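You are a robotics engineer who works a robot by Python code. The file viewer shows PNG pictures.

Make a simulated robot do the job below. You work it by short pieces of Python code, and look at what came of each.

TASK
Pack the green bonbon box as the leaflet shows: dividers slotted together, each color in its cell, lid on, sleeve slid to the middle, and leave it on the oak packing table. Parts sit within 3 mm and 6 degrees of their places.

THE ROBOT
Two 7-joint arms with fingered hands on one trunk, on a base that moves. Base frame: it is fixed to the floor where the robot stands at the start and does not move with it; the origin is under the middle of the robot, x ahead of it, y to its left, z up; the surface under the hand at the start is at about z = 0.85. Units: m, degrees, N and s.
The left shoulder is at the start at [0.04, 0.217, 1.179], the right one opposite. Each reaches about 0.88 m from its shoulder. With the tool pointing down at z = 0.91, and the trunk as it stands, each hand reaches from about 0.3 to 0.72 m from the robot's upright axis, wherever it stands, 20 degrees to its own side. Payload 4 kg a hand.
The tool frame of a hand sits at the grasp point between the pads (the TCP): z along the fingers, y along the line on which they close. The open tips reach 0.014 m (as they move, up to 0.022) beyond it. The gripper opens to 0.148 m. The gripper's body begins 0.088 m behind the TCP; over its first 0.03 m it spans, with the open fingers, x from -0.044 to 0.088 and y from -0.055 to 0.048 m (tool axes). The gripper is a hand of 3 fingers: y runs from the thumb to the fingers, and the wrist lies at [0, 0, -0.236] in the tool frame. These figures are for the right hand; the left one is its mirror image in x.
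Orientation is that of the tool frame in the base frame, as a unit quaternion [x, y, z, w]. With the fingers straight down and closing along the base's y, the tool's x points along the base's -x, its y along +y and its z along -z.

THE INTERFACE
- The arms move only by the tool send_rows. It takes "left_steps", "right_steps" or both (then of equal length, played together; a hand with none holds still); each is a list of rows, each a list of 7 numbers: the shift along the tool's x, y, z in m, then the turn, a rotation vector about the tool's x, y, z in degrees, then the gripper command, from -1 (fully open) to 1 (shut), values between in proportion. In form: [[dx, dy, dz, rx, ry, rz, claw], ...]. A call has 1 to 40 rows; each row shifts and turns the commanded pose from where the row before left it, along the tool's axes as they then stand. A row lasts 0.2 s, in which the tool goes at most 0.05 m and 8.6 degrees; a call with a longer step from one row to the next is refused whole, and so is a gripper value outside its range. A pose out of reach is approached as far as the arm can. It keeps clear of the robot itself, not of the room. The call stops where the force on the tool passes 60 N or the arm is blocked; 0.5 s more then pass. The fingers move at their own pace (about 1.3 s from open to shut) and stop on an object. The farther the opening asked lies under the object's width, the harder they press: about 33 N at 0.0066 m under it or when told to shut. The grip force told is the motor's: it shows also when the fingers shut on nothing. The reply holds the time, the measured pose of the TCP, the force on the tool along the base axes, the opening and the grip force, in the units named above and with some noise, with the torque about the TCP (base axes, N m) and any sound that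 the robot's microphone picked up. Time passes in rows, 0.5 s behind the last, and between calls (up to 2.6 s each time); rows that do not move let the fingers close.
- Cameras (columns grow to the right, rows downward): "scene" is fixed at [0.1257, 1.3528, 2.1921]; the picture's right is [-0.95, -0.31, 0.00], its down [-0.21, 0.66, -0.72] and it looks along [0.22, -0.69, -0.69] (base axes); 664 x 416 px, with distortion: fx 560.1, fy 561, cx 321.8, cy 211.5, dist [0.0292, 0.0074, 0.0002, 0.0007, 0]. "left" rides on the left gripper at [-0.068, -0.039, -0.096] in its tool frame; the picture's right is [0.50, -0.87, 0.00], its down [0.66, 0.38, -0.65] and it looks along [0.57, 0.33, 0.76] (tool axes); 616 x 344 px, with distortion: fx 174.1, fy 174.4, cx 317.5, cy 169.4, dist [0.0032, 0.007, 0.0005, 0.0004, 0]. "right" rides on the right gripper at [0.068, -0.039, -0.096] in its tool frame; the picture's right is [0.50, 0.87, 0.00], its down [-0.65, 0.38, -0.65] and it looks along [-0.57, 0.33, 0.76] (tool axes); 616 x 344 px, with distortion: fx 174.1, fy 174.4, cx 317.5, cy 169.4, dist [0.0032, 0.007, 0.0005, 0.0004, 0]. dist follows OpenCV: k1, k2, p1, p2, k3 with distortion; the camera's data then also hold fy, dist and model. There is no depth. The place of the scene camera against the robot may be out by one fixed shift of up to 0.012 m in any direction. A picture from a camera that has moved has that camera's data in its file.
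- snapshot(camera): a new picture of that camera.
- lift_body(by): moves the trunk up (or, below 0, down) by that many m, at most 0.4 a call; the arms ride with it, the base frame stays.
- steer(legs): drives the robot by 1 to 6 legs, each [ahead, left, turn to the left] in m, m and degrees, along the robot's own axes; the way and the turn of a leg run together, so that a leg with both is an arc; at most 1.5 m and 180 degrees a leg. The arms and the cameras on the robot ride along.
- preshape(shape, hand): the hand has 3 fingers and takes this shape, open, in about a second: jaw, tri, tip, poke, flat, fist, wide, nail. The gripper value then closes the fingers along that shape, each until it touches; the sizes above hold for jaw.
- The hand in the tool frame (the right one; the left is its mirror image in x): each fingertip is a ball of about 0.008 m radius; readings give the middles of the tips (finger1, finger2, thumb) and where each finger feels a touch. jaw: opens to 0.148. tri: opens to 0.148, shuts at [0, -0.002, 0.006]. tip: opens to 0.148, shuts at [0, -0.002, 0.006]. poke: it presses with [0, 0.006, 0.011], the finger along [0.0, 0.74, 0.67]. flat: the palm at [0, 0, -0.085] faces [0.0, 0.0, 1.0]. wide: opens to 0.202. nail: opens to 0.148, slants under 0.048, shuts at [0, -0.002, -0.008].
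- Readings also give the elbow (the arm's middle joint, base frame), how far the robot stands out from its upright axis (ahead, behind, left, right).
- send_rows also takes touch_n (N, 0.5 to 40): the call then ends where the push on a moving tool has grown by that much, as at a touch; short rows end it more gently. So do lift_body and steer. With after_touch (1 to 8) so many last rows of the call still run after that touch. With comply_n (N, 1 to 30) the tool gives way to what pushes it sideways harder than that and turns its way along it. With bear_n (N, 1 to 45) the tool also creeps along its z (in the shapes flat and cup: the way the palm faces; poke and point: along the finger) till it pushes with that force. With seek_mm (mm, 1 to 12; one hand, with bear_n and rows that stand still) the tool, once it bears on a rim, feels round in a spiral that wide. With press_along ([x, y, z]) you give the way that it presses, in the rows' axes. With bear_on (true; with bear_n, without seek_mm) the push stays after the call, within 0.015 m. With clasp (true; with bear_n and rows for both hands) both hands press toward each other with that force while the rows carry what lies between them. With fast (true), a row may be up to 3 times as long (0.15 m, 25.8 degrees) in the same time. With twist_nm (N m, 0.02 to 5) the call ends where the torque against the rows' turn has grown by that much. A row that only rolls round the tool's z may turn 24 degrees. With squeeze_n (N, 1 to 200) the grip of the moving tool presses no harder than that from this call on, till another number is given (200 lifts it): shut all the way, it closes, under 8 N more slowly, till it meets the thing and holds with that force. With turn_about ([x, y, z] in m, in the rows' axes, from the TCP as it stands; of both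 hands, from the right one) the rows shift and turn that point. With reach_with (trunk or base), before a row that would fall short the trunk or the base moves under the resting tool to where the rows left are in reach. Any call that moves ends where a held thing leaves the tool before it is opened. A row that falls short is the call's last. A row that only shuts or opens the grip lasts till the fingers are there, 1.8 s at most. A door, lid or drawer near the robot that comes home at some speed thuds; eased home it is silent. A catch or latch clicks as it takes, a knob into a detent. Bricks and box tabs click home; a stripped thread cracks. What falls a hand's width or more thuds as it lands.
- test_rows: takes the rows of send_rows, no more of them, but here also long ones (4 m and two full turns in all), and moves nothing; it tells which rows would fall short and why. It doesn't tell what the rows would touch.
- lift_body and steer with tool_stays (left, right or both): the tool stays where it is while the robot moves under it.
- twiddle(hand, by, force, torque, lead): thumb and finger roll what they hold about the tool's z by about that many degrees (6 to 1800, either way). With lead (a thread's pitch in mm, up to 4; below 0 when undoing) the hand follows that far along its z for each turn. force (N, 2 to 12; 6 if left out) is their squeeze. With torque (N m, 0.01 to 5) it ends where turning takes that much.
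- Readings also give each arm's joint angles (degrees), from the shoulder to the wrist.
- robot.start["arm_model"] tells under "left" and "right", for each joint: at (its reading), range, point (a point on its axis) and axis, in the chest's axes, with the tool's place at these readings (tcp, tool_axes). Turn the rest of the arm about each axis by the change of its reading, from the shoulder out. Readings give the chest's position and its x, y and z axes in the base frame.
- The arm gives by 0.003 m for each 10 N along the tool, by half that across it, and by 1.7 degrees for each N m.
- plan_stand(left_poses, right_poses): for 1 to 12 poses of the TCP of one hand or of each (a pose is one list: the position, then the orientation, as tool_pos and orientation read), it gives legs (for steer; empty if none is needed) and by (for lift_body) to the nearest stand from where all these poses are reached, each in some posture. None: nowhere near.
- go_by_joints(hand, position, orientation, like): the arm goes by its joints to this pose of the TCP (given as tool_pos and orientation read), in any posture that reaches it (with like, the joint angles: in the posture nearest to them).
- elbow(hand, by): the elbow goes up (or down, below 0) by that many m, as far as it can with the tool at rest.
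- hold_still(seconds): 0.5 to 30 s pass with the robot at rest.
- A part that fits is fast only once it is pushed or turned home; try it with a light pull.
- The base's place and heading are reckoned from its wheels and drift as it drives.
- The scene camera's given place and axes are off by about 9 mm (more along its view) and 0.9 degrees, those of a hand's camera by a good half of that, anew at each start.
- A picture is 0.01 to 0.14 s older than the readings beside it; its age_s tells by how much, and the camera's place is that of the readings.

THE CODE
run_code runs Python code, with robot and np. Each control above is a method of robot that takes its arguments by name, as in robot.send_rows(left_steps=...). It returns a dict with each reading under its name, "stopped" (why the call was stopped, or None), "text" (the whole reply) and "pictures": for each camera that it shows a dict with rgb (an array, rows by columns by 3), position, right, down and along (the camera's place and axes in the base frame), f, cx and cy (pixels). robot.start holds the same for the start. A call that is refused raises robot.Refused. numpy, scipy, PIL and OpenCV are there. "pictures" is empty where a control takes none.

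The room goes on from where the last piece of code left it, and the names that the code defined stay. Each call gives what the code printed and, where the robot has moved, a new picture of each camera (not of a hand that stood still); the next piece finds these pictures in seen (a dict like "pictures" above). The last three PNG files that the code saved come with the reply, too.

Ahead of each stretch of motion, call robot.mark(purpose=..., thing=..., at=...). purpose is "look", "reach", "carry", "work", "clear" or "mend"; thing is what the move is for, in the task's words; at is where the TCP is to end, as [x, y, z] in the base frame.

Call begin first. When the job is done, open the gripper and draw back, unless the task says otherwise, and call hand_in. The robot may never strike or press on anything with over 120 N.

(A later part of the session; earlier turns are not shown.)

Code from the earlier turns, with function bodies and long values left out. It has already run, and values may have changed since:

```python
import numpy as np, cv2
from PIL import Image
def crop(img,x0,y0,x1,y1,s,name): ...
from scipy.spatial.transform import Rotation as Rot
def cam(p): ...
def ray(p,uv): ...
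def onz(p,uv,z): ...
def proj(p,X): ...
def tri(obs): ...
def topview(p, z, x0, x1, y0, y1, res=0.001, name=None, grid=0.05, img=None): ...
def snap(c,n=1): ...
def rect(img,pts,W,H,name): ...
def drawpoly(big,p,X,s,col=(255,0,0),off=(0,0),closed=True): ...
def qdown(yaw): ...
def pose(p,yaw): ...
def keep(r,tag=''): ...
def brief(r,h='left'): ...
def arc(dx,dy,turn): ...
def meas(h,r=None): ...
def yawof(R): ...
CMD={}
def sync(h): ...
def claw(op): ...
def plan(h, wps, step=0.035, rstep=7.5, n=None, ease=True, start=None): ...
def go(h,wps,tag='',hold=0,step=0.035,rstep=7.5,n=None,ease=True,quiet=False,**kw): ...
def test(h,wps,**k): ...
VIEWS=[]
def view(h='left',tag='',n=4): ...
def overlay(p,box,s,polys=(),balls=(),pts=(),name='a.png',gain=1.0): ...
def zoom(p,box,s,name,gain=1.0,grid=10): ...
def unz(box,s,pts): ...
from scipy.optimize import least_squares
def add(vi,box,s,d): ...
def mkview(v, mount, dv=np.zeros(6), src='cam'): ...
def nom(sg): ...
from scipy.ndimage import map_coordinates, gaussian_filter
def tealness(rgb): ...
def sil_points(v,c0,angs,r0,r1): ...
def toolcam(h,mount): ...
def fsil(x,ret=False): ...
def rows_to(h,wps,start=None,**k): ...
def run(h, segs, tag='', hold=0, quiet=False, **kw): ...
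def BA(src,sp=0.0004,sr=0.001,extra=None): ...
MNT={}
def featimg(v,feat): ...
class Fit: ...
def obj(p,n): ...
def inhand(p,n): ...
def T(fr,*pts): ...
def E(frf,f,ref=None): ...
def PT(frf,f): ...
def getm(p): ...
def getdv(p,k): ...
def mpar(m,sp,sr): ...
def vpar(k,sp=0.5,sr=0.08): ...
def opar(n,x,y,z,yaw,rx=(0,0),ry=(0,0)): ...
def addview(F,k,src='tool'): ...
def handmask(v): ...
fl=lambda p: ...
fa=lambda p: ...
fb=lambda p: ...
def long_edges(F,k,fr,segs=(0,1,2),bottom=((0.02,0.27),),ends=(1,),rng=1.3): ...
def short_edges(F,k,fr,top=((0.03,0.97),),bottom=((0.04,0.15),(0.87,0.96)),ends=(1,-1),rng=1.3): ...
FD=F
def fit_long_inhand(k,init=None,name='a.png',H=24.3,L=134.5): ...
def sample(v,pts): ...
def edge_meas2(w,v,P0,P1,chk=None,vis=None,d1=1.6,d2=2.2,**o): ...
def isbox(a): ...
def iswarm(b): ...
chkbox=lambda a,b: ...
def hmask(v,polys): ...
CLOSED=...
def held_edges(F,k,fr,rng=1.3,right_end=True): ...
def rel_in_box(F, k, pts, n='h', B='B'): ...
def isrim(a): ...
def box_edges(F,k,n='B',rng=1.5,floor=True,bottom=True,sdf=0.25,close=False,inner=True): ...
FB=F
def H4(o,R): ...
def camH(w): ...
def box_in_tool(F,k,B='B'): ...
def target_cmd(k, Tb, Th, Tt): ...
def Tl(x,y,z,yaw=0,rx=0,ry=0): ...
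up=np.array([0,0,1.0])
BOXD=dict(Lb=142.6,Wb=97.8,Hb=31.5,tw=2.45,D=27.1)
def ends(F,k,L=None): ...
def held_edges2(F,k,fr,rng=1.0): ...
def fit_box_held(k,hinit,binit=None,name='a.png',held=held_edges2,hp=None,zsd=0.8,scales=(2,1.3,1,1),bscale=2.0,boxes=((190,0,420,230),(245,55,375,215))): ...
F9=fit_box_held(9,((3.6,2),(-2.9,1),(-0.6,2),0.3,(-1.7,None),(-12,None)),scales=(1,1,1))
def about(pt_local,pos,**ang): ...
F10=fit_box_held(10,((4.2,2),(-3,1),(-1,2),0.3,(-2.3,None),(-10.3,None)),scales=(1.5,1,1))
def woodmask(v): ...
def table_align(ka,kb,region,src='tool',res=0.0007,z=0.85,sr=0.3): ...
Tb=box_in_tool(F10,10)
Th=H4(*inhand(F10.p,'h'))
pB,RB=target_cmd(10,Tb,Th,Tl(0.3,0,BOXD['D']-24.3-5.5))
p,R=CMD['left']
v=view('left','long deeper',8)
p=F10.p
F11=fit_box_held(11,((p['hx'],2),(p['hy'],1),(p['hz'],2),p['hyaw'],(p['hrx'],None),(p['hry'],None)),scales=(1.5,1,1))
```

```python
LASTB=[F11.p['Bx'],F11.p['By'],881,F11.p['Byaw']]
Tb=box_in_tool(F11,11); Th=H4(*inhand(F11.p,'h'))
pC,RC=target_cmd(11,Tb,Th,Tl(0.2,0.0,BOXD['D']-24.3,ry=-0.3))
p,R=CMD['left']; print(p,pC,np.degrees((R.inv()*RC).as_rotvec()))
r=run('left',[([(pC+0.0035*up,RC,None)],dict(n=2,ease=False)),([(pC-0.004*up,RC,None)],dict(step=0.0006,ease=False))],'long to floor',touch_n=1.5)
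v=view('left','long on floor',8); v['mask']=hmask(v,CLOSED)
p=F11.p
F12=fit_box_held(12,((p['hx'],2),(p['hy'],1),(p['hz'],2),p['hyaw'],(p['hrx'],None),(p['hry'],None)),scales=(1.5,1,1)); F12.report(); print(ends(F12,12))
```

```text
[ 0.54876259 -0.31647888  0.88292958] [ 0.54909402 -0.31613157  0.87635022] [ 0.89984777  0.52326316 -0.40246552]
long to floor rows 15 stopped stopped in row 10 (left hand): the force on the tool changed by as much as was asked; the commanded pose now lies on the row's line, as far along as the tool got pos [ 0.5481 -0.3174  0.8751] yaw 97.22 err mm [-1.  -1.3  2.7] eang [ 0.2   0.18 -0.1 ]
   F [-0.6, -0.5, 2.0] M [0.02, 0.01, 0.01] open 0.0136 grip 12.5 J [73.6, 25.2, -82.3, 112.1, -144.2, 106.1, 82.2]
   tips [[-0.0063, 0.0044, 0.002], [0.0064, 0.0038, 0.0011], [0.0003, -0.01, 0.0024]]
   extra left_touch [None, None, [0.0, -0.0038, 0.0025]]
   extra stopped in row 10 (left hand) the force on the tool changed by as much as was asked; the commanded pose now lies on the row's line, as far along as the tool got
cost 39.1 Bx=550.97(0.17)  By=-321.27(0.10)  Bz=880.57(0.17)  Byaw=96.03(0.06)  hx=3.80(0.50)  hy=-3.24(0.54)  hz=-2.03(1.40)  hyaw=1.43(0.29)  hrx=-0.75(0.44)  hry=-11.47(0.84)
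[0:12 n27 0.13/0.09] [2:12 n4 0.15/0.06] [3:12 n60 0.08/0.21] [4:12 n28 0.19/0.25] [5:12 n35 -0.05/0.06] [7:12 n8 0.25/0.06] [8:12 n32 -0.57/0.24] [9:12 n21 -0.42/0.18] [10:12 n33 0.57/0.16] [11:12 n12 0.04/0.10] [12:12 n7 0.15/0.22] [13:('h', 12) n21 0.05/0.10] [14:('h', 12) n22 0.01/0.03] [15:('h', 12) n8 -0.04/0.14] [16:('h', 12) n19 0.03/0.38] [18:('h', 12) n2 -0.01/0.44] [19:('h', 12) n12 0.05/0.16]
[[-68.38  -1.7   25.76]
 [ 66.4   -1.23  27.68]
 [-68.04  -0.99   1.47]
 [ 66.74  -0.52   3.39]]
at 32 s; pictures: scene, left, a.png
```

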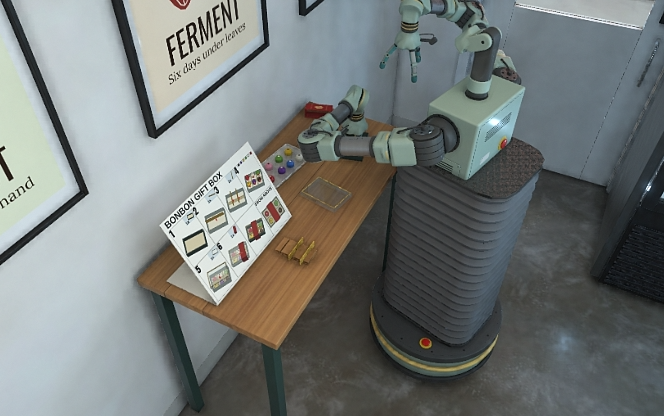

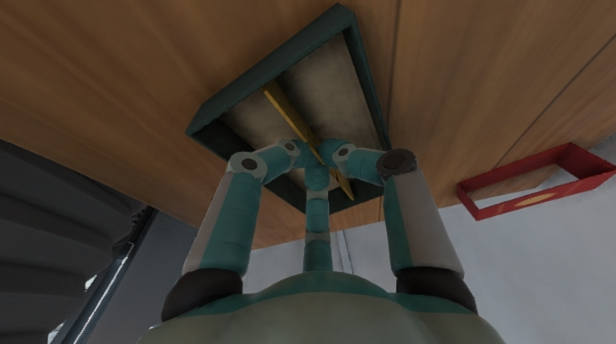

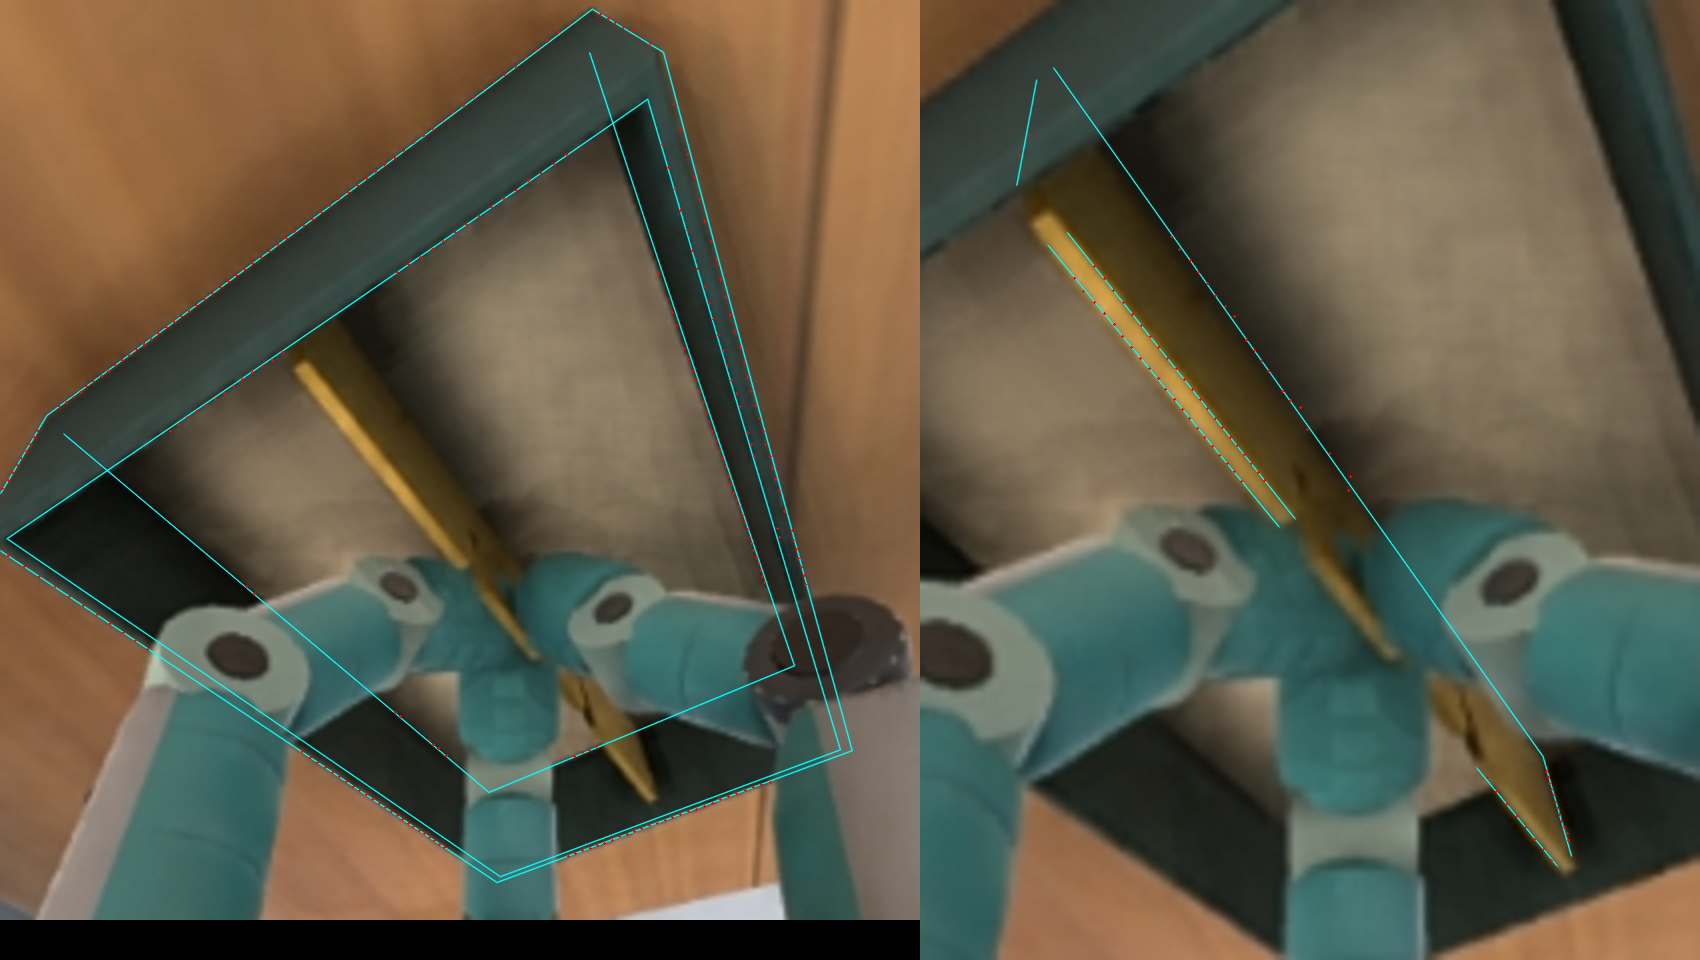

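```python
p,R=CMD['left']
robot.mark(purpose='clear',thing='long divider',at=[float(x) for x in p+0.04*up])
r=run('left',[([(p,R,claw(0.028))],dict(n=7,ease=False))],'release long',hold=1)
v=view('left','long released',8)
zoom(v,(170,0,420,240),5,'a.png',1.7,20)
```

```text
release long rows 8 stopped None pos [ 0.5476 -0.3177  0.8748] yaw 97.22 err mm [-0.5 -0.3 -0.3] eang [0. 0. 0.]
   F [-0.7, 0.5, -0.2] M [0.01, 0.01, 0.01] open 0.0273 grip 0.0 J [73.6, 25.1, -82.3, 112.2, -144.2, 106.1, 82.3]
   tips [[-0.0189, 0.0112, 0.0056], [0.0186, 0.0106, 0.0054], [-0.0009, -0.0221, 0.0059]]
   extra left_mean force [0.1, -0.06, 0.81]
   extra right_mean force [-0.1, 0.04, -0.01]
at 34 s; pictures: scene, left, a.png
```

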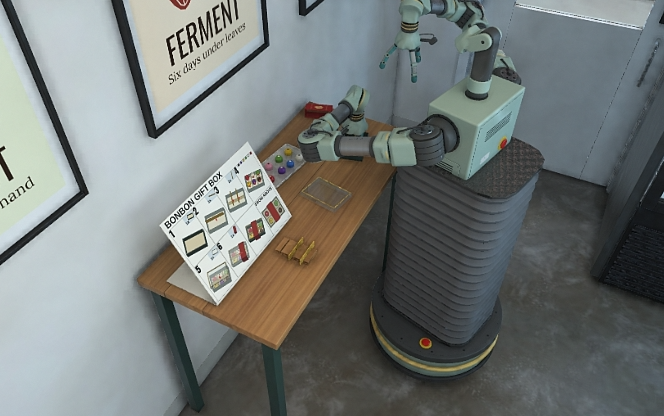

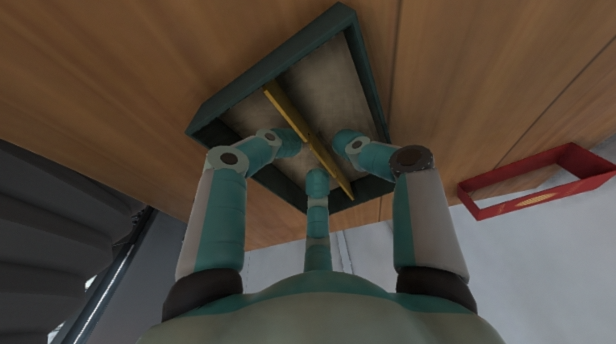

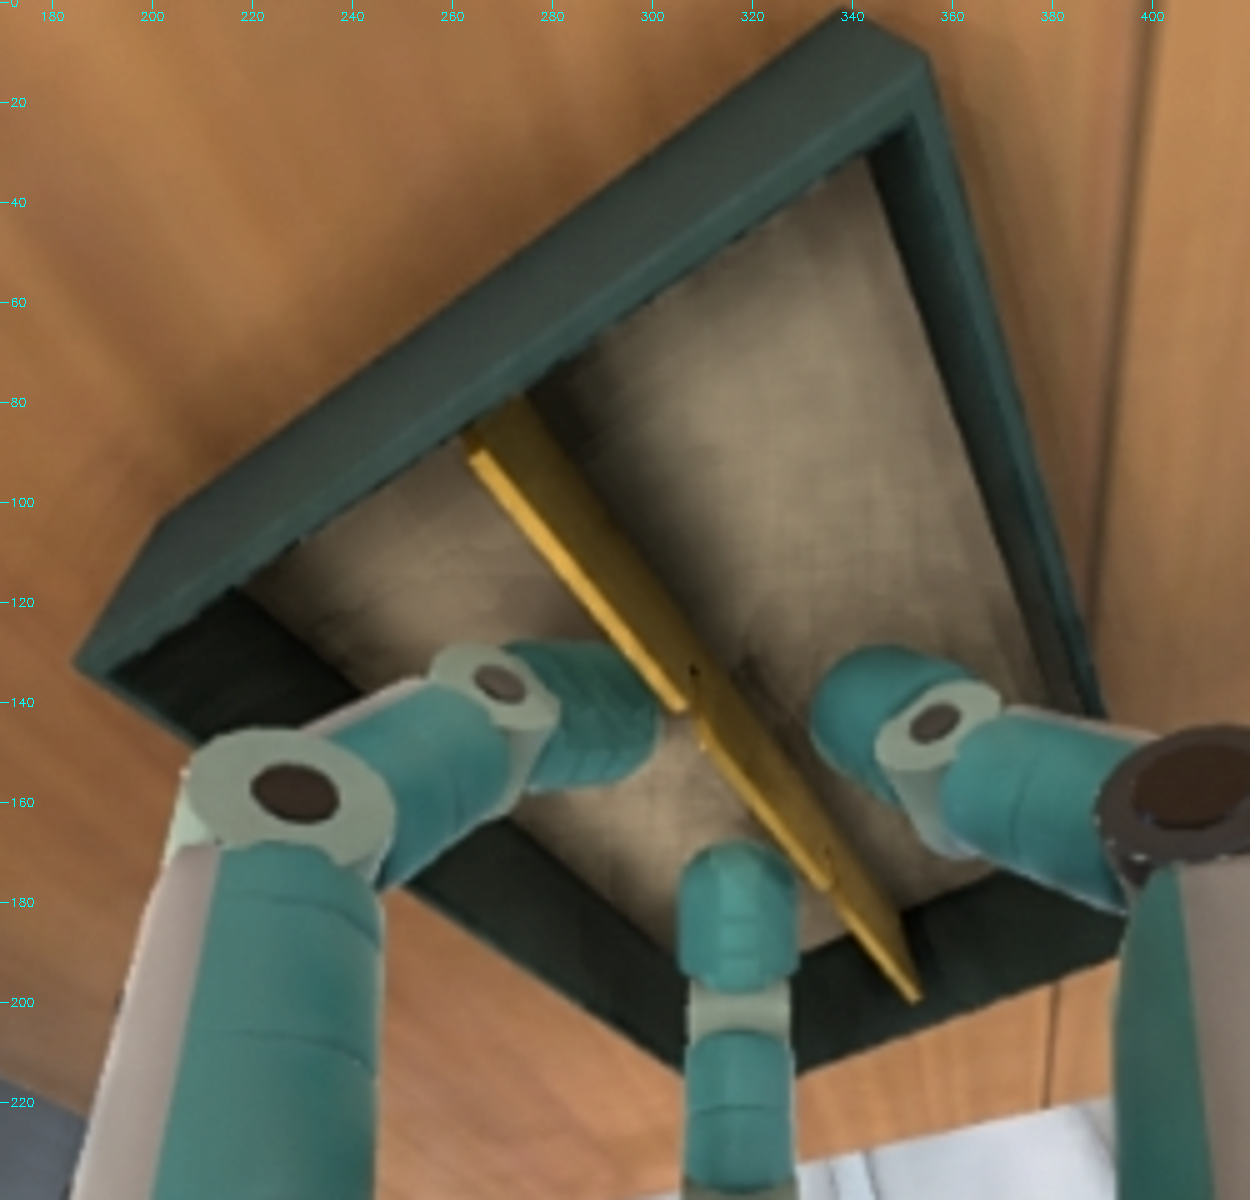

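```python
tc=toolcam('left',MNT['tool'])
def inplane(uv,az,off):
    a=np.radians(az); e=np.array([np.cos(a),np.sin(a),0]); n=np.array([-np.sin(a),np.cos(a),0]); c,vv=ray(tc,uv); vv=vv[0]
    if n@c<0: n=-n
    X=c+vv*(off-n@c)/(n@vv); return (np.array([e@X,X[2]])*1000).round(1)
D={'148':([191.5,108],[180,153.5],[444,107.5],[454.5,152.5]),'89':([223.5,119.7],[182.5,153.7],[399.5,128],[457.5,151.5]),'30':([268.8,136],[228,158],[358.2,142.7],[412,156]),'closed':([289,145.5],[248.3,163],[343,151],[394.5,160])}
for k,(a,b,c,d) in D.items():
    print(k,'finger1 distal',inplane(a,150,0.009),'middle',inplane(b,150,0.0105),' thumb distal',inplane(c,270,0.009),'middle',inplane(d,270,0.0125))
# pose of the standing long divider in the box
def long_std(F,k,n='l',segs=(0,1,2),rng=1.2,side=None):
    fr=lambda p:sub(p,'B',n)
    S3=[lambda p:(-p['L']/2+5,-27),lambda p:(-19,19),lambda p:(27,p['L']/2-5)]
    for i in segs:
        sg=S3[i]
        for s_ in (1,-1): F.edges.append((k,E(fr,lambda p,sg=sg,s_=s_:((sg(p)[0],s_*p['t']/2,0),(sg(p)[1],s_*p['t']/2,0)),(0,-s_,0)),dict(feat='R',pol=1,rng=rng,thr=5)))
def sub(p,B,n):
    o,R=obj(p,B); o2,R2=inhand(p,n); return o+R@o2,R@R2
def teal_mask(v,extra=()):
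    f=v['rgb'].astype(float); m=(tealness(v['rgb'])>22)&(f[...,1]>60)
    m=cv2.dilate(m.astype(np.uint8),np.ones((5,5),np.uint8))>0
    return m|hmask(v,extra) if len(extra) else m
OPEN30=[[(140,344),(203,168),(206,150),(228,143),(256,133),(260,127),(285,126),(302,138),(302,152),(290,159),(274,160),(247,180),(245,344)],[(303,344),(303,172),(317,166),(331,172),(333,344)],[(330,140),(338,128),(352,126),(371,138),(400,143),(425,145),(436,165),(500,344),(392,344),(392,184),(358,172),(335,152)]]
VIEWS[13]['mask']=hmask(VIEWS[13],OPEN30)
def fit_box_long(k,name='a.png',box=(170,0,420,240),s=5,segs=(0,1,2),lx=(0,0),zsd=0.8):
    b=LASTB
    par={**mpar(MNT['tool'],0,0),**opar('B',b[0],b[1],(881,zsd),b[3]),**{a:(x,0) for a,x in BOXD.items()},**vpar(k,0,0),'L':(134.8,0),'t':(2.1,0),**opar('l',lx,(0,None),(2.8,0),(0,None))}
    par['v%sa'%k]=(0,0.15); par['v%sb'%k]=(0,0.15)
    F=Fit({a:(x[0],0 if a[0]=='l' else x[1]) for a,x in par.items()}); addview(F,k); box_edges(F,k,rng=1.3,close=True,floor=False); F.solve(scales=(3,2,1.2),show=False)
    G=Fit(par); G.p.update(F.p); F=G; addview(F,k); box_edges(F,k,rng=1.0,close=True,sdf=0.5); long_std(F,k,segs=segs)
    F.solve(scales=(1.5,1,1),only=lambda k:k[0]!='v')
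    slots=[(T(sub(F.p,'B','l'),(x-1,-1,0),(x-1,-1,12),(x+1,-1,12),(x+1,-1,0)),(255,0,255)) for x in (-23,23)]
    F.draw(k,box,s,name,gain=1.7,polys=slots); return F
F13=fit_box_long(13); F13.report()
```

```text
148 finger1 distal [ 78.3 -16.8] middle [ 66.6 -49.1]  thumb distal [ 78.3 -16.4] middle [ 65.  -50.3]
89 finger1 distal [ 64.  -14.6] middle [ 65.9 -48.8]  thumb distal [ 56.2 -16.8] middle [ 65.9 -50.3]
30 finger1 distal [ 39.5 -10.6] middle [ 51.8 -42.2]  thumb distal [ 33.1 -13.1] middle [ 52.5 -43.9]
closed finger1 distal [ 26.3 -10.8] middle [ 43.5 -40.5]  thumb distal [ 22.8 -14.5] middle [ 45.7 -42.3]
cost 27.0 Bx=550.88(0.20)  By=-321.29(0.11)  Bz=880.67(0.20)  Byaw=96.07(0.07)  ly=-0.44(0.07)  lyaw=-0.11(0.10)
[0:13 n31 0.08/0.09] [2:13 n10 0.20/0.10] [3:13 n60 0.05/0.17] [4:13 n28 0.20/0.27] [5:13 n36 -0.08/0.08] [7:13 n12 0.23/0.08] [8:13 n29 -0.61/0.21] [9:13 n22 -0.28/0.16] [10:13 n26 0.69/0.09] [11:13 n12 0.05/0.10] [12:13 n6 0.13/0.13] [13:13 n21 0.02/0.05] [14:13 n24 0.00/0.03] [15:13 n11 -0.01/0.06] [16:13 n15 -0.01/0.06] [17:13 n9 0.08/0.07] [18:13 n9 0.08/0.04]
at 34 s; pictures: a.png
```

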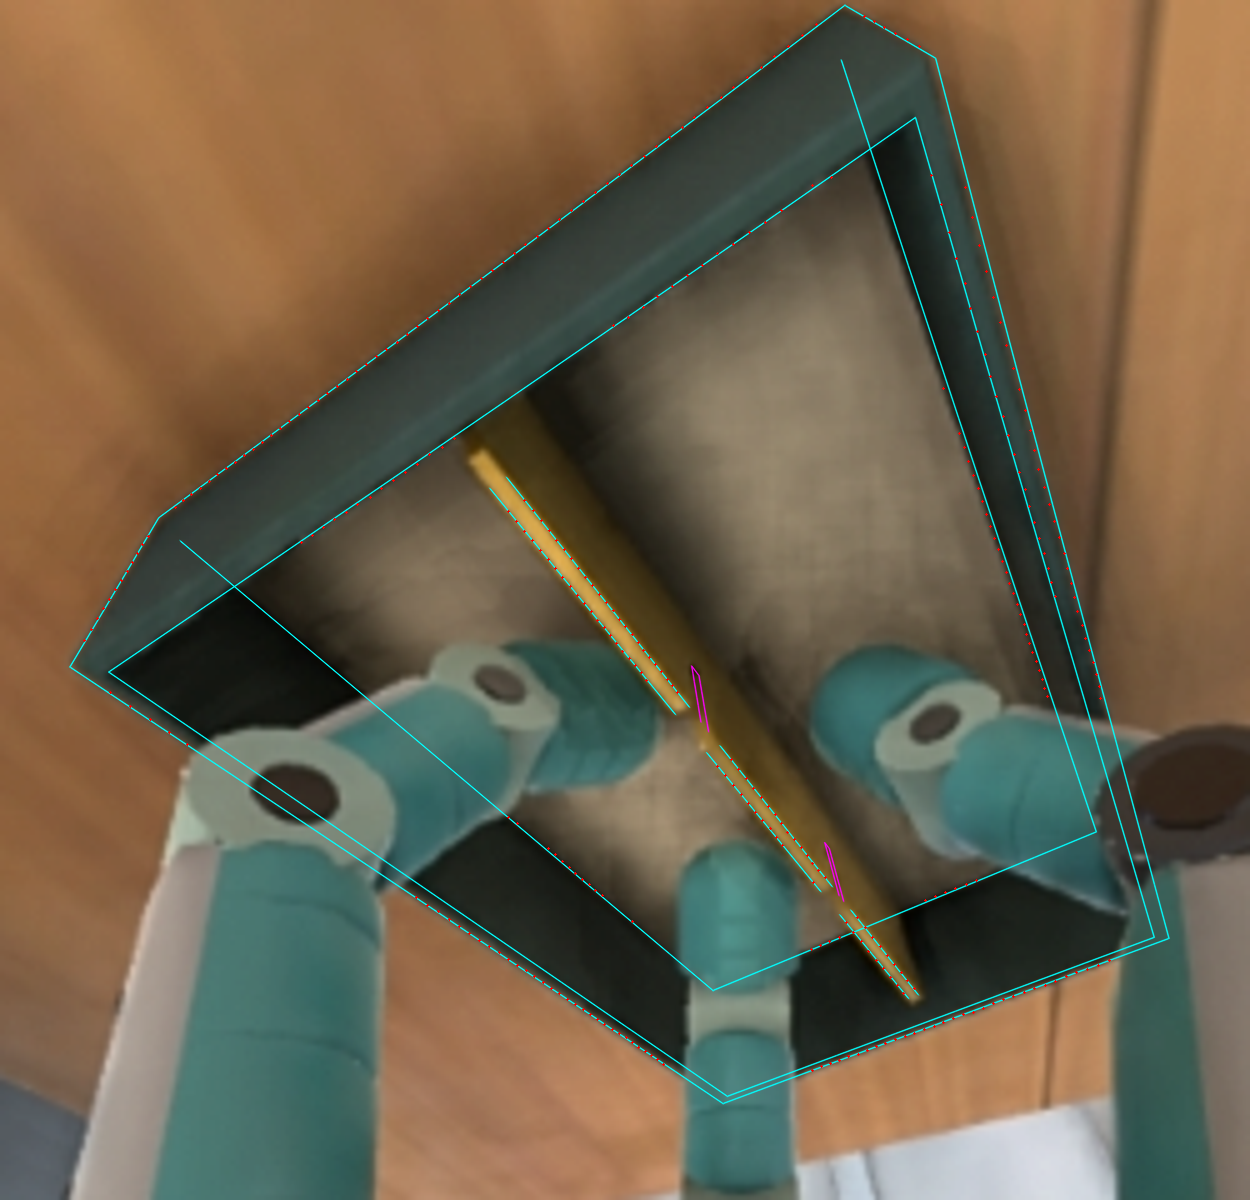

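```python
LASTB=[F13.p['Bx'],F13.p['By'],881,F13.p['Byaw']]
p,R=CMD['left']; ty=R.apply([0,1,0])
def grip_pose(n,P,ox=22.5,oy=3.3,z=0.902):
    Rg=qdown(P[n+'yaw']); q=np.array([P[n+'x'],P[n+'y'],0])*1e-3+Rg.apply([ox*1e-3,oy*1e-3,0]); q[2]=z; return q,Rg
pg,Rg=grip_pose('b',FD.p); print(pg)
r=run('left',[([(p+0.0012*ty+0.006*up,R,None),(p+0.0012*ty+0.03*up,R,None)],dict(n=4,ease=False))],'clear long',quiet=True)
robot.mark(purpose='reach',thing='short divider',at=[float(pg[0]),float(pg[1]),0.88])
p2=CMD['left'][0]
r=run('left',[([(p2+[0,0.04,0.025],qdown(96)*Rot.from_euler('y',6,degrees=True),claw(0.032)),([0.562,0.15,0.935],qdown(83),None),(pg+[0,-0.012,0.012],Rg,None)],dict(step=0.042)),([(pg,Rg,None)],dict(n=2,ease=False))],'to short b',hold=1)
v=view('left','above short b',8); v['mask']=hmask(v,OPEN30)
zoom(v,(190,40,420,250),5,'a.png',1.3,20)
```

```text
[0.56270444 0.22920057 0.902     ]
to short b rows 17 stopped None pos [0.5613 0.2291 0.9014] yaw 81.08 err mm [-1.4 -0.1 -0.6] eang [ 0.15 -0.17  0.2 ]
   F [0.5, 0.7, 0.0] M [0.02, 0.01, 0.0] open 0.0314 grip 0.1 J [75.3, 105.4, -87.1, 118.5, -120.1, 93.3, 0.4]
   tips [[-0.0207, 0.0118, 0.0065], [0.0213, 0.0123, 0.0062], [0.0007, -0.0237, 0.0064]]
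at 40 s; pictures: scene, left, a.png
```

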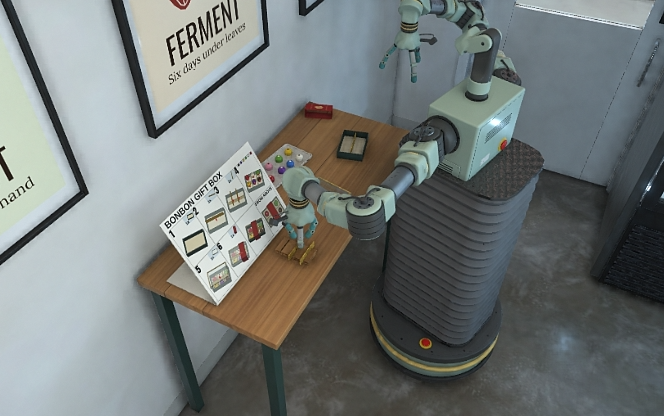

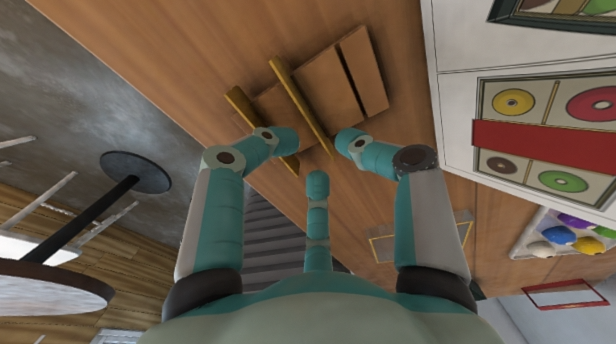

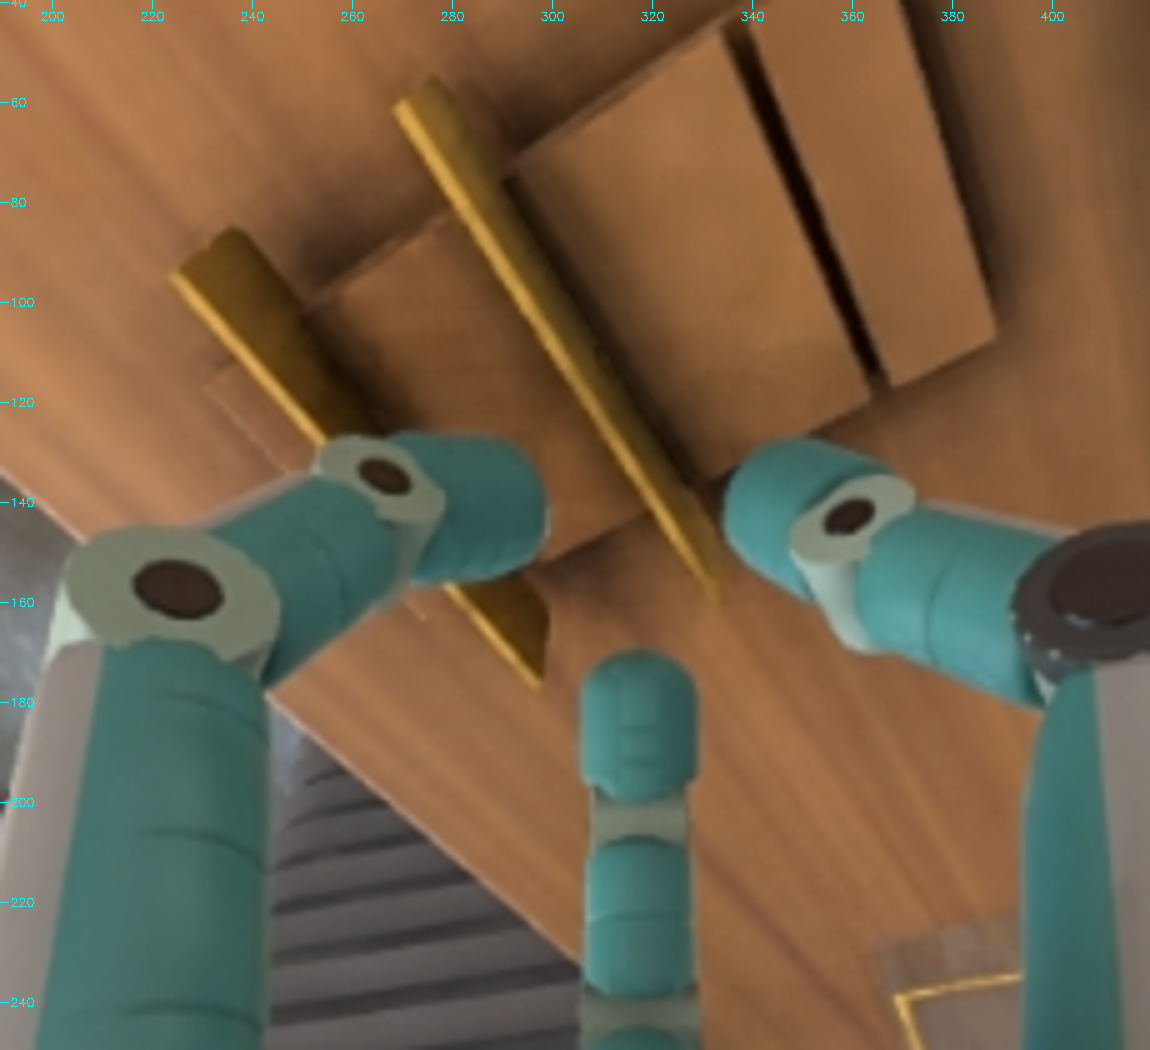

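```python
def fit_rack(k,both=True,name='a.png'):
    par={a:(x,0) for a,x in FD.p.items() if a[0]!='v'}; par.update(vpar(k,2.0,0.15))
    F=Fit(par); addview(F,k)
    for fr in ((fa,fb) if both else (fa,)): short_edges(F,k,fr,bottom=((0.04,0.15),),ends=(1,-1))
    F.solve(scales=(2,1.3,1)); F.draw(k,(210,40,370,210),6,name); return F
F14=fit_rack(14); F14.report()
Tt=box_in_tool(F14,14,'b'); print('b in tool',(Tt[:3,3]*1000).round(2),np.degrees(Rot.from_matrix(Tt[:3,:3]).as_rotvec()).round(2))
```

```text
cost 6.4 v14x=0.75(0.51)  v14y=-0.33(0.38)  v14z=-1.03(0.52)  v14a=-0.01(0.13)  v14b=0.42(0.25)  v14c=0.02(0.08)
[0:14 n29 -0.03/0.06] [1:14 n30 -0.02/0.07] [2:14 n7 0.03/0.04] [3:14 n5 0.00/0.18] [4:14 n5 0.11/0.16] [5:14 n55 -0.02/0.09] [6:14 n55 -0.13/0.11] [7:14 n4 0.22/0.07] [8:14 n2 0.20/0.07] [9:14 n3 0.06/0.28]
b in tool [-23.14  -4.78  21.13] [-0.87  0.09  0.22]
at 40 s; pictures: a.png
```

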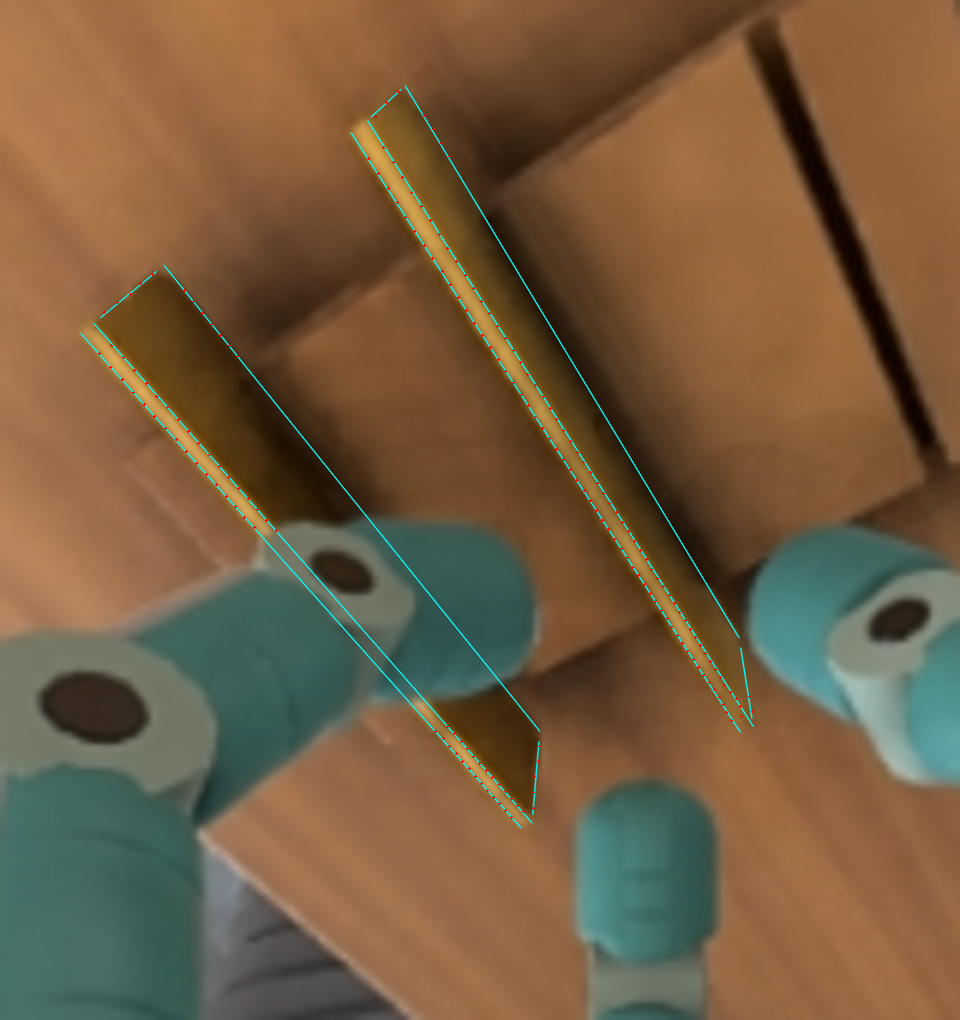

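```python
p,R=CMD['left']
pq=p+R.apply([-0.0008,-0.0017,0.0210])
r=run('left',[([(pq+0.014*up,R,None),(pq,R,claw(0.026))],dict(n=4,ease=False)),([(pq,R,1.0)],dict(n=4,ease=False))],'close short b',hold=2,squeeze_n=12)
v=view('left','closed short b',8); v['mask']=hmask(v,CLOSED)
zoom(v,(240,55,380,215),7,'a.png',1.4,20)
```

```text
close short b rows 10 stopped None pos [0.5647 0.2292 0.8785] yaw 81.08 err mm [ 0.2 -0.5 -2.5] eang [-0.01 -0.16  0.2 ]
   F [0.3, 0.2, 0.2] M [0.0, -0.03, 0.01] open 0.01 grip 12.0 J [74.4, 104.1, -90.5, 117.3, -120.0, 88.3, 2.7]
   tips [[-0.006, 0.0036, 0.0032], [0.0065, 0.004, 0.0031], [-0.0003, -0.0087, 0.0035]]
   extra left_mean force [-0.14, -0.06, -0.13]
   extra left_touch [None, None, [-0.0004, -0.0037, 0.0039]]
   extra right_mean force [0.12, 0.03, 0.09]
at 43 s; pictures: scene, left, a.png
```

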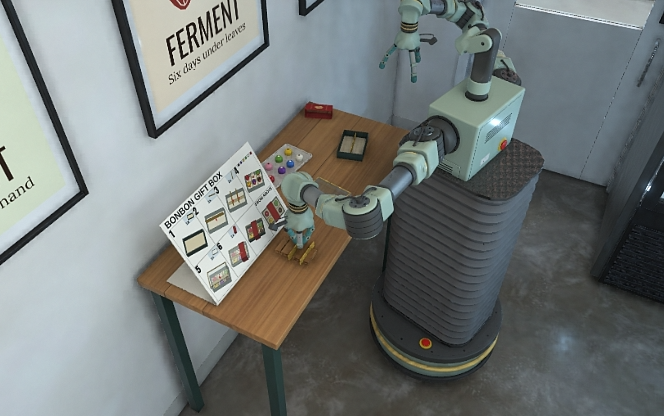

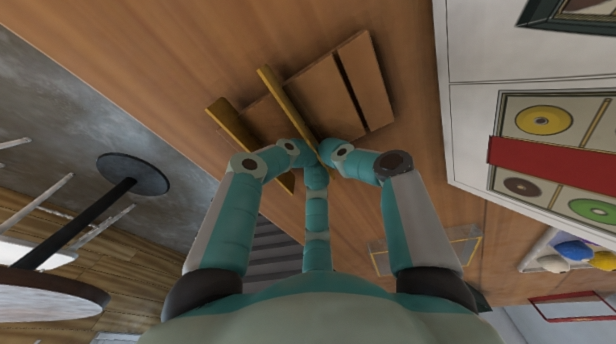

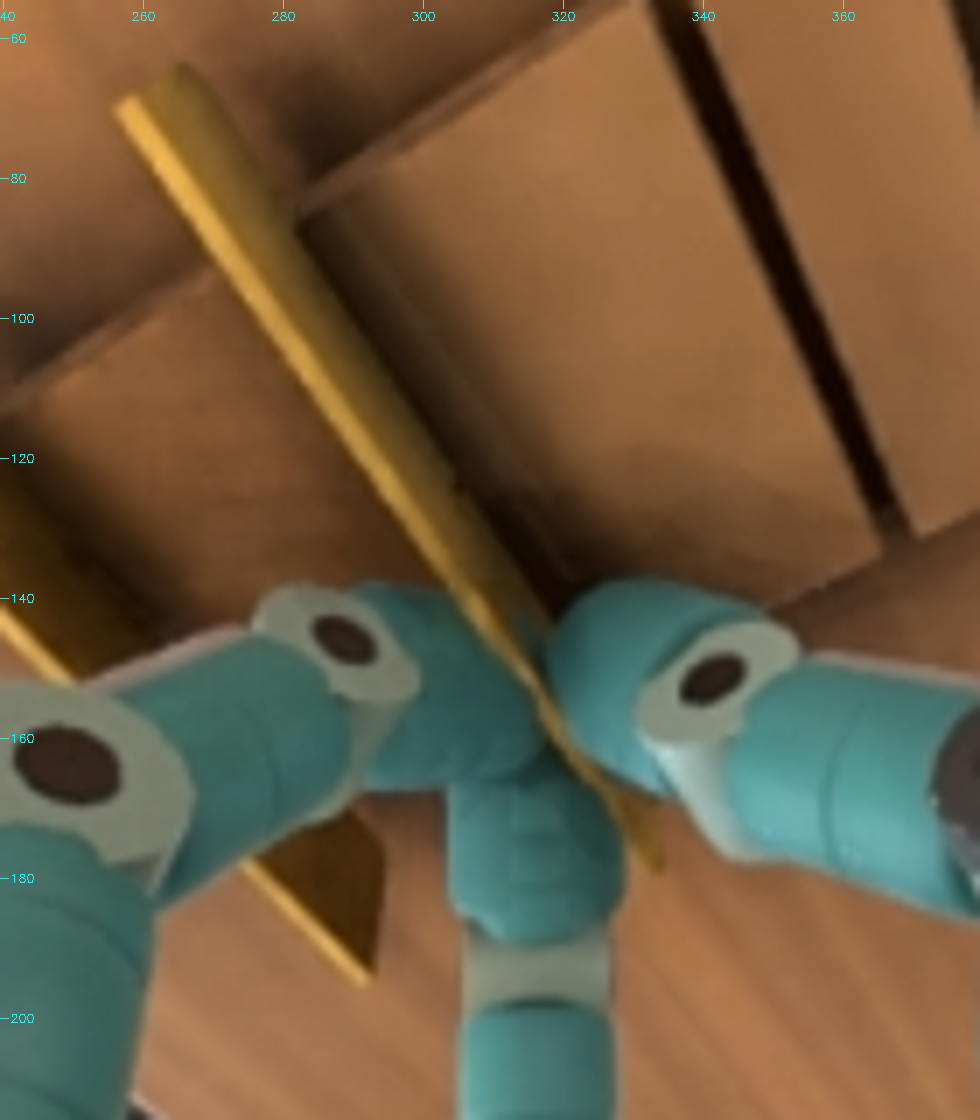

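```python
def boxpt(x,y,z=0):
    return np.array(LASTB[:3])*1e-3+qdown(LASTB[3]).apply(np.array([x,y,z])*1e-3)
def over_slot(x,z):
    Rs=qdown(LASTB[3]-90); q=boxpt(x,-0.4)+Rs.apply([0.0223,0.003,0]); q[2]=z; return q,Rs
ps,Rs=over_slot(-23,0.912); print(ps)
p,R=CMD['left']
robot.mark(purpose='carry',thing='short divider',at=[float(ps[0]),float(ps[1]),0.882])
r=run('left',[([(p+0.012*up,R,None)],dict(n=2,ease=False)),([(p+0.04*up,R,None),([0.56,0.12,0.94],qdown(68),None),([0.535,-0.25,0.94],qdown(11),None),(ps+0.016*up,Rs,None)],dict(step=0.036)),([(ps,Rs,None)],dict(n=3,ease=False))],'carry short b',hold=2)
v=view('left','short b over box',8); v['mask']=hmask(v,CLOSED)
zoom(v,(170,0,450,230),5,'a.png',1.5,20)
```

```text
[ 0.52635303 -0.2977554   0.912     ]
carry short b rows 24 stopped None pos [ 0.5265 -0.2987  0.9121] yaw 6.19 err mm [ 0.1 -0.9  0.1] eang [-0.21 -0.36  0.12]
   F [0.5, 0.8, 0.4] M [0.0, 0.01, 0.01] open 0.009 grip 11.9 J [84.8, 22.0, -89.1, 111.0, -131.3, 110.5, -6.9]
   tips [[-0.006, 0.0036, 0.0032], [0.0065, 0.004, 0.0031], [-0.0003, -0.0087, 0.0035]]
   extra left_mean force [-0.25, -0.3, -0.05]
   extra left_touch [None, None, [-0.0007, -0.004, 0.0039]]
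   extra right_mean force [-0.13, -0.1, 0.09]
at 49 s; pictures: scene, left, a.png
```

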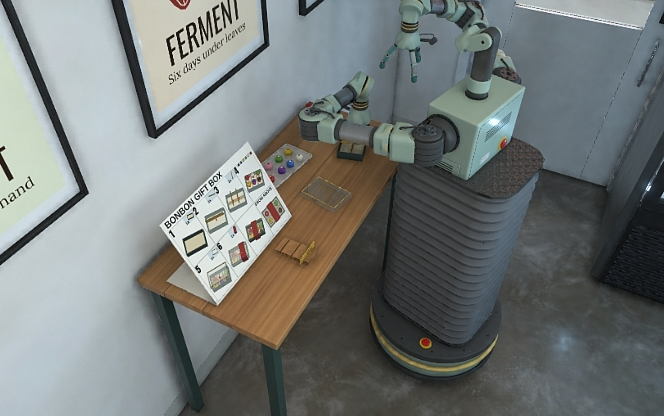

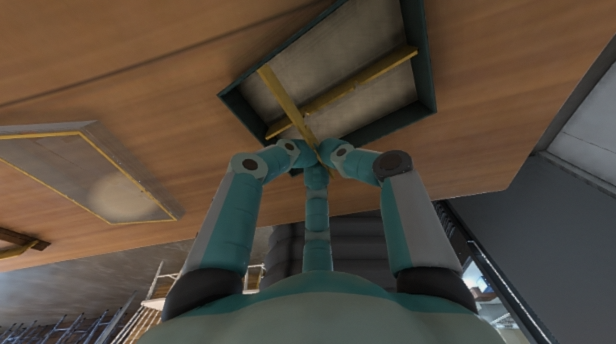

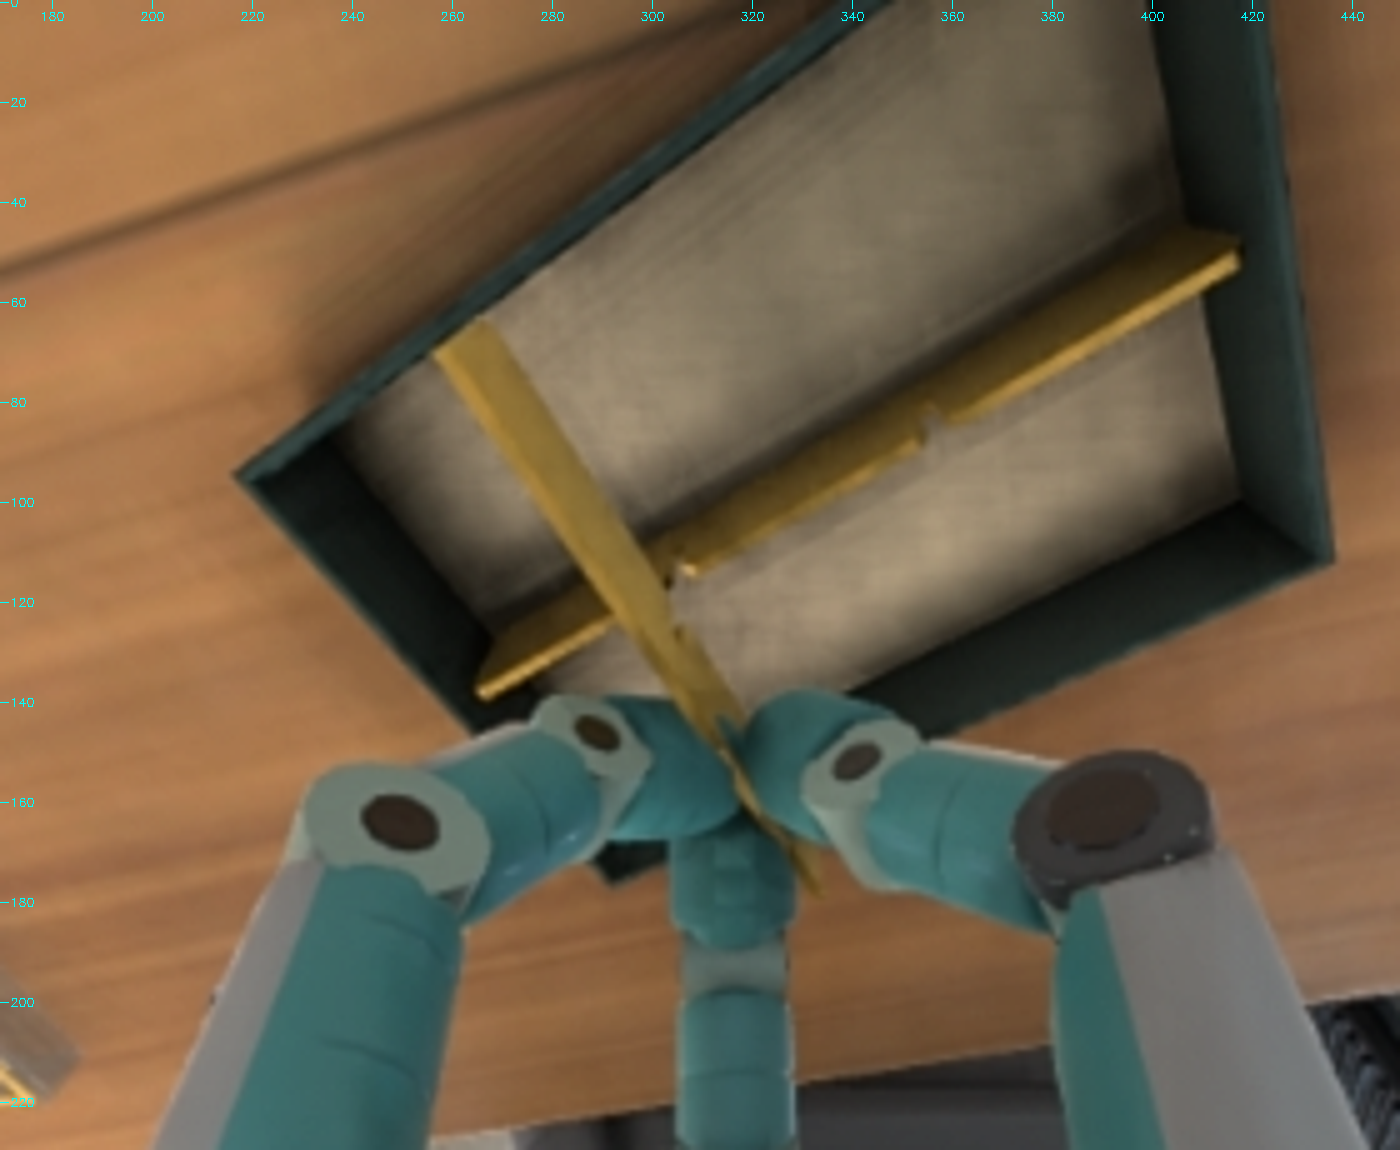

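```python
def sd_edges(F,k,fr,rng=1.0,tip=None,endside=1):
    Lh=lambda p:p['Ls']/2; th=lambda p:p['t']/2
    F.edges.append((k,E(fr,lambda p:((-Lh(p)+2,th(p),0),(8,th(p),0)),(0,-1,0)),dict(feat='yel',pol=1,rng=rng,sd=0.25)))
    F.edges.append((k,E(fr,lambda p:((-Lh(p)+2,-th(p),0),(8,-th(p),0)),(0,1,0)),dict(feat='lum',pol=1,rng=rng,thr=4)))
    F.edges.append((k,E(fr,lambda p:((-Lh(p)+4,-th(p),p['H']),(-5,-th(p),p['H'])),(0,0,-1)),dict(feat='B',pol=-1,rng=rng)))
    F.edges.append((k,E(fr,lambda p:((5,-th(p),p['H']),(Lh(p)-4,-th(p),p['H'])),(0,0,-1)),dict(feat='B',pol=-1,rng=rng)))
    F.edges.append((k,E(fr,lambda p:((-Lh(p),0.3,0),(-Lh(p),0.3,p['H']-3)),(1,0,0)),dict(feat='R',pol=1,rng=rng,sp=1.0,t0=0.15,t1=0.85)))
    if tip is not None: F.points.append((k,PT(fr,lambda p:(Lh(p),0,0)),np.array(tip),0.35))
def fit_sd(k,hinit,tip,lx=(0,0),name='a.png',segs=(0,1,2),slotpts=(),boxes=((200,0,450,200),(245,55,345,190)),lz=(2.8,0),endpts=()):
    b=LASTB
    par={**mpar(MNT['tool'],0,0),**opar('B',b[0],b[1],(881,0.8),b[3]),**{a:(x,0) for a,x in BOXD.items()},**vpar(k,0,0),'L':(134.8,0),'t':(2.0,0),'Ls':(89.8,0),'H':(24.3,0),**opar('l',lx,(-0.4,None),lz,(0,None)),**opar('h',*hinit),'ch':(3,0.5)}
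    par['v%sa'%k]=(0,0.15); par['v%sb'%k]=(0,0.15)
    F=Fit({a:(x[0],0 if a[0] in 'lhc' else x[1]) for a,x in par.items()}); addview(F,k); box_edges(F,k,rng=1.3,close=True,floor=False); F.solve(scales=(3,2,1.2),show=False)
    G=Fit(par); G.p.update(F.p); F=G; addview(F,k); box_edges(F,k,rng=1.0,close=True,sdf=0.5); long_std(F,k,segs=segs)
    for s_,uv in endpts: F.points.append((k,PT(lambda p:sub(p,'B','l'),lambda p,s_=s_:(s_*(p['L']/2-p['ch']),0,0)),np.array(uv),0.4))
    F.views[('h',k)]=(VIEWS[k],lambda p:toolcam('left',getm(p))); sd_edges(F,('h',k),lambda p:inhand(p,'h'),tip=tip)
    F.solve(scales=(1.5,1,1),only=lambda k:k[0]!='v')
    slots=[(T(sub(F.p,'B','l'),(x-3,-1,0),(x-1.2,-1,3),(x-1.2,-1,12),(x+1.2,-1,12),(x+1.2,-1,3),(x+3,-1,0)),(255,0,255)) for x in (-23,23)]
    A=F.draw(k,boxes[0],4,None,gain=1.6,polys=slots); B=F.draw(('h',k),boxes[1],7,None,gain=1.6,polys=[(T(inhand(F.p,'h'),(-3,-1,24.3),(-1.2,-1,21.3),(-1.2,-1,12),(1.2,-1,12),(1.2,-1,21.3),(3,-1,24.3)),(255,0,255))])
    h=max(A.shape[0],B.shape[0]); pad=lambda I:np.pad(I,((0,h-I.shape[0]),(0,0),(0,0)))
    Image.fromarray(np.hstack([pad(A),pad(B)])).save(name); return F
def sd_rel(F,k): return rel_in_box(F,k,[(-44.9,0,24.3),(0,0,24.3),(44.9,0,24.3),(-44.9,0,0),(0,0,0),(44.9,0,0)]).round(2)
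zoom(VIEWS[16],(245,55,345,190),9,'b.png',1.5,10)
zoom(VIEWS[16],(255,35,430,150),8,'c.png',1.5,10)
F16=fit_sd(16,((-22.3,2),(-3,1),(-1,1.5),0,(0,None),(0,None)),(333.6,178.4),lx=(0,None),endpts=[(-1,(265.3,138.0)),(1,(416.8,51.2))]); F16.report(); print(sd_rel(F16,16))
```

```text
cost 57.7 Bx=550.16(0.56)  By=-320.72(0.53)  Bz=879.59(0.26)  Byaw=96.17(0.09)  lx=-0.20(0.68)  ly=-0.74(0.08)  lyaw=-0.19(0.11)  hx=-38.65(1.93)  hy=-3.35(0.65)  hz=-2.16(1.84)  hyaw=-11.01(0.76)  hrx=2.35(0.48)  hry=33.11(2.66)  ch=2.13(0.68)
[0:16 n41 -0.23/0.27] [1:16 n37 -0.53/0.36] [2:16 n17 0.81/0.09] [3:16 n32 -0.00/0.15] [6:16 n29 -0.02/0.18] [8:16 n23 -0.02/0.08] [9:16 n32 0.21/0.35] [10:16 n8 0.28/0.13] [11:16 n12 0.16/0.10] [12:16 n12 0.09/0.09] [13:16 n4 -0.05/0.04] [14:16 n20 0.03/0.06] [15:16 n23 0.14/0.12] [16:16 n24 0.04/0.03] [17:('h', 16) n33 -0.13/0.20] [18:('h', 16) n28 0.01/0.33] [19:('h', 16) n8 -0.40/0.40] [20:('h', 16) n4 0.47/0.35] [21:('h', 16) n4 0.01/0.16]
points [[0.7, 0.4], [0.0, 0.2], [0.2, -0.2]]
[[-28.36 -40.48   9.7 ]
 [-19.9   -3.74 -14.68]
 [-11.45  33.   -39.07]
 [-29.47 -53.73 -10.64]
 [-21.01 -16.98 -35.03]
 [-12.56  19.76 -59.41]]
at 49 s; pictures: b.png, c.png, a.png
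```

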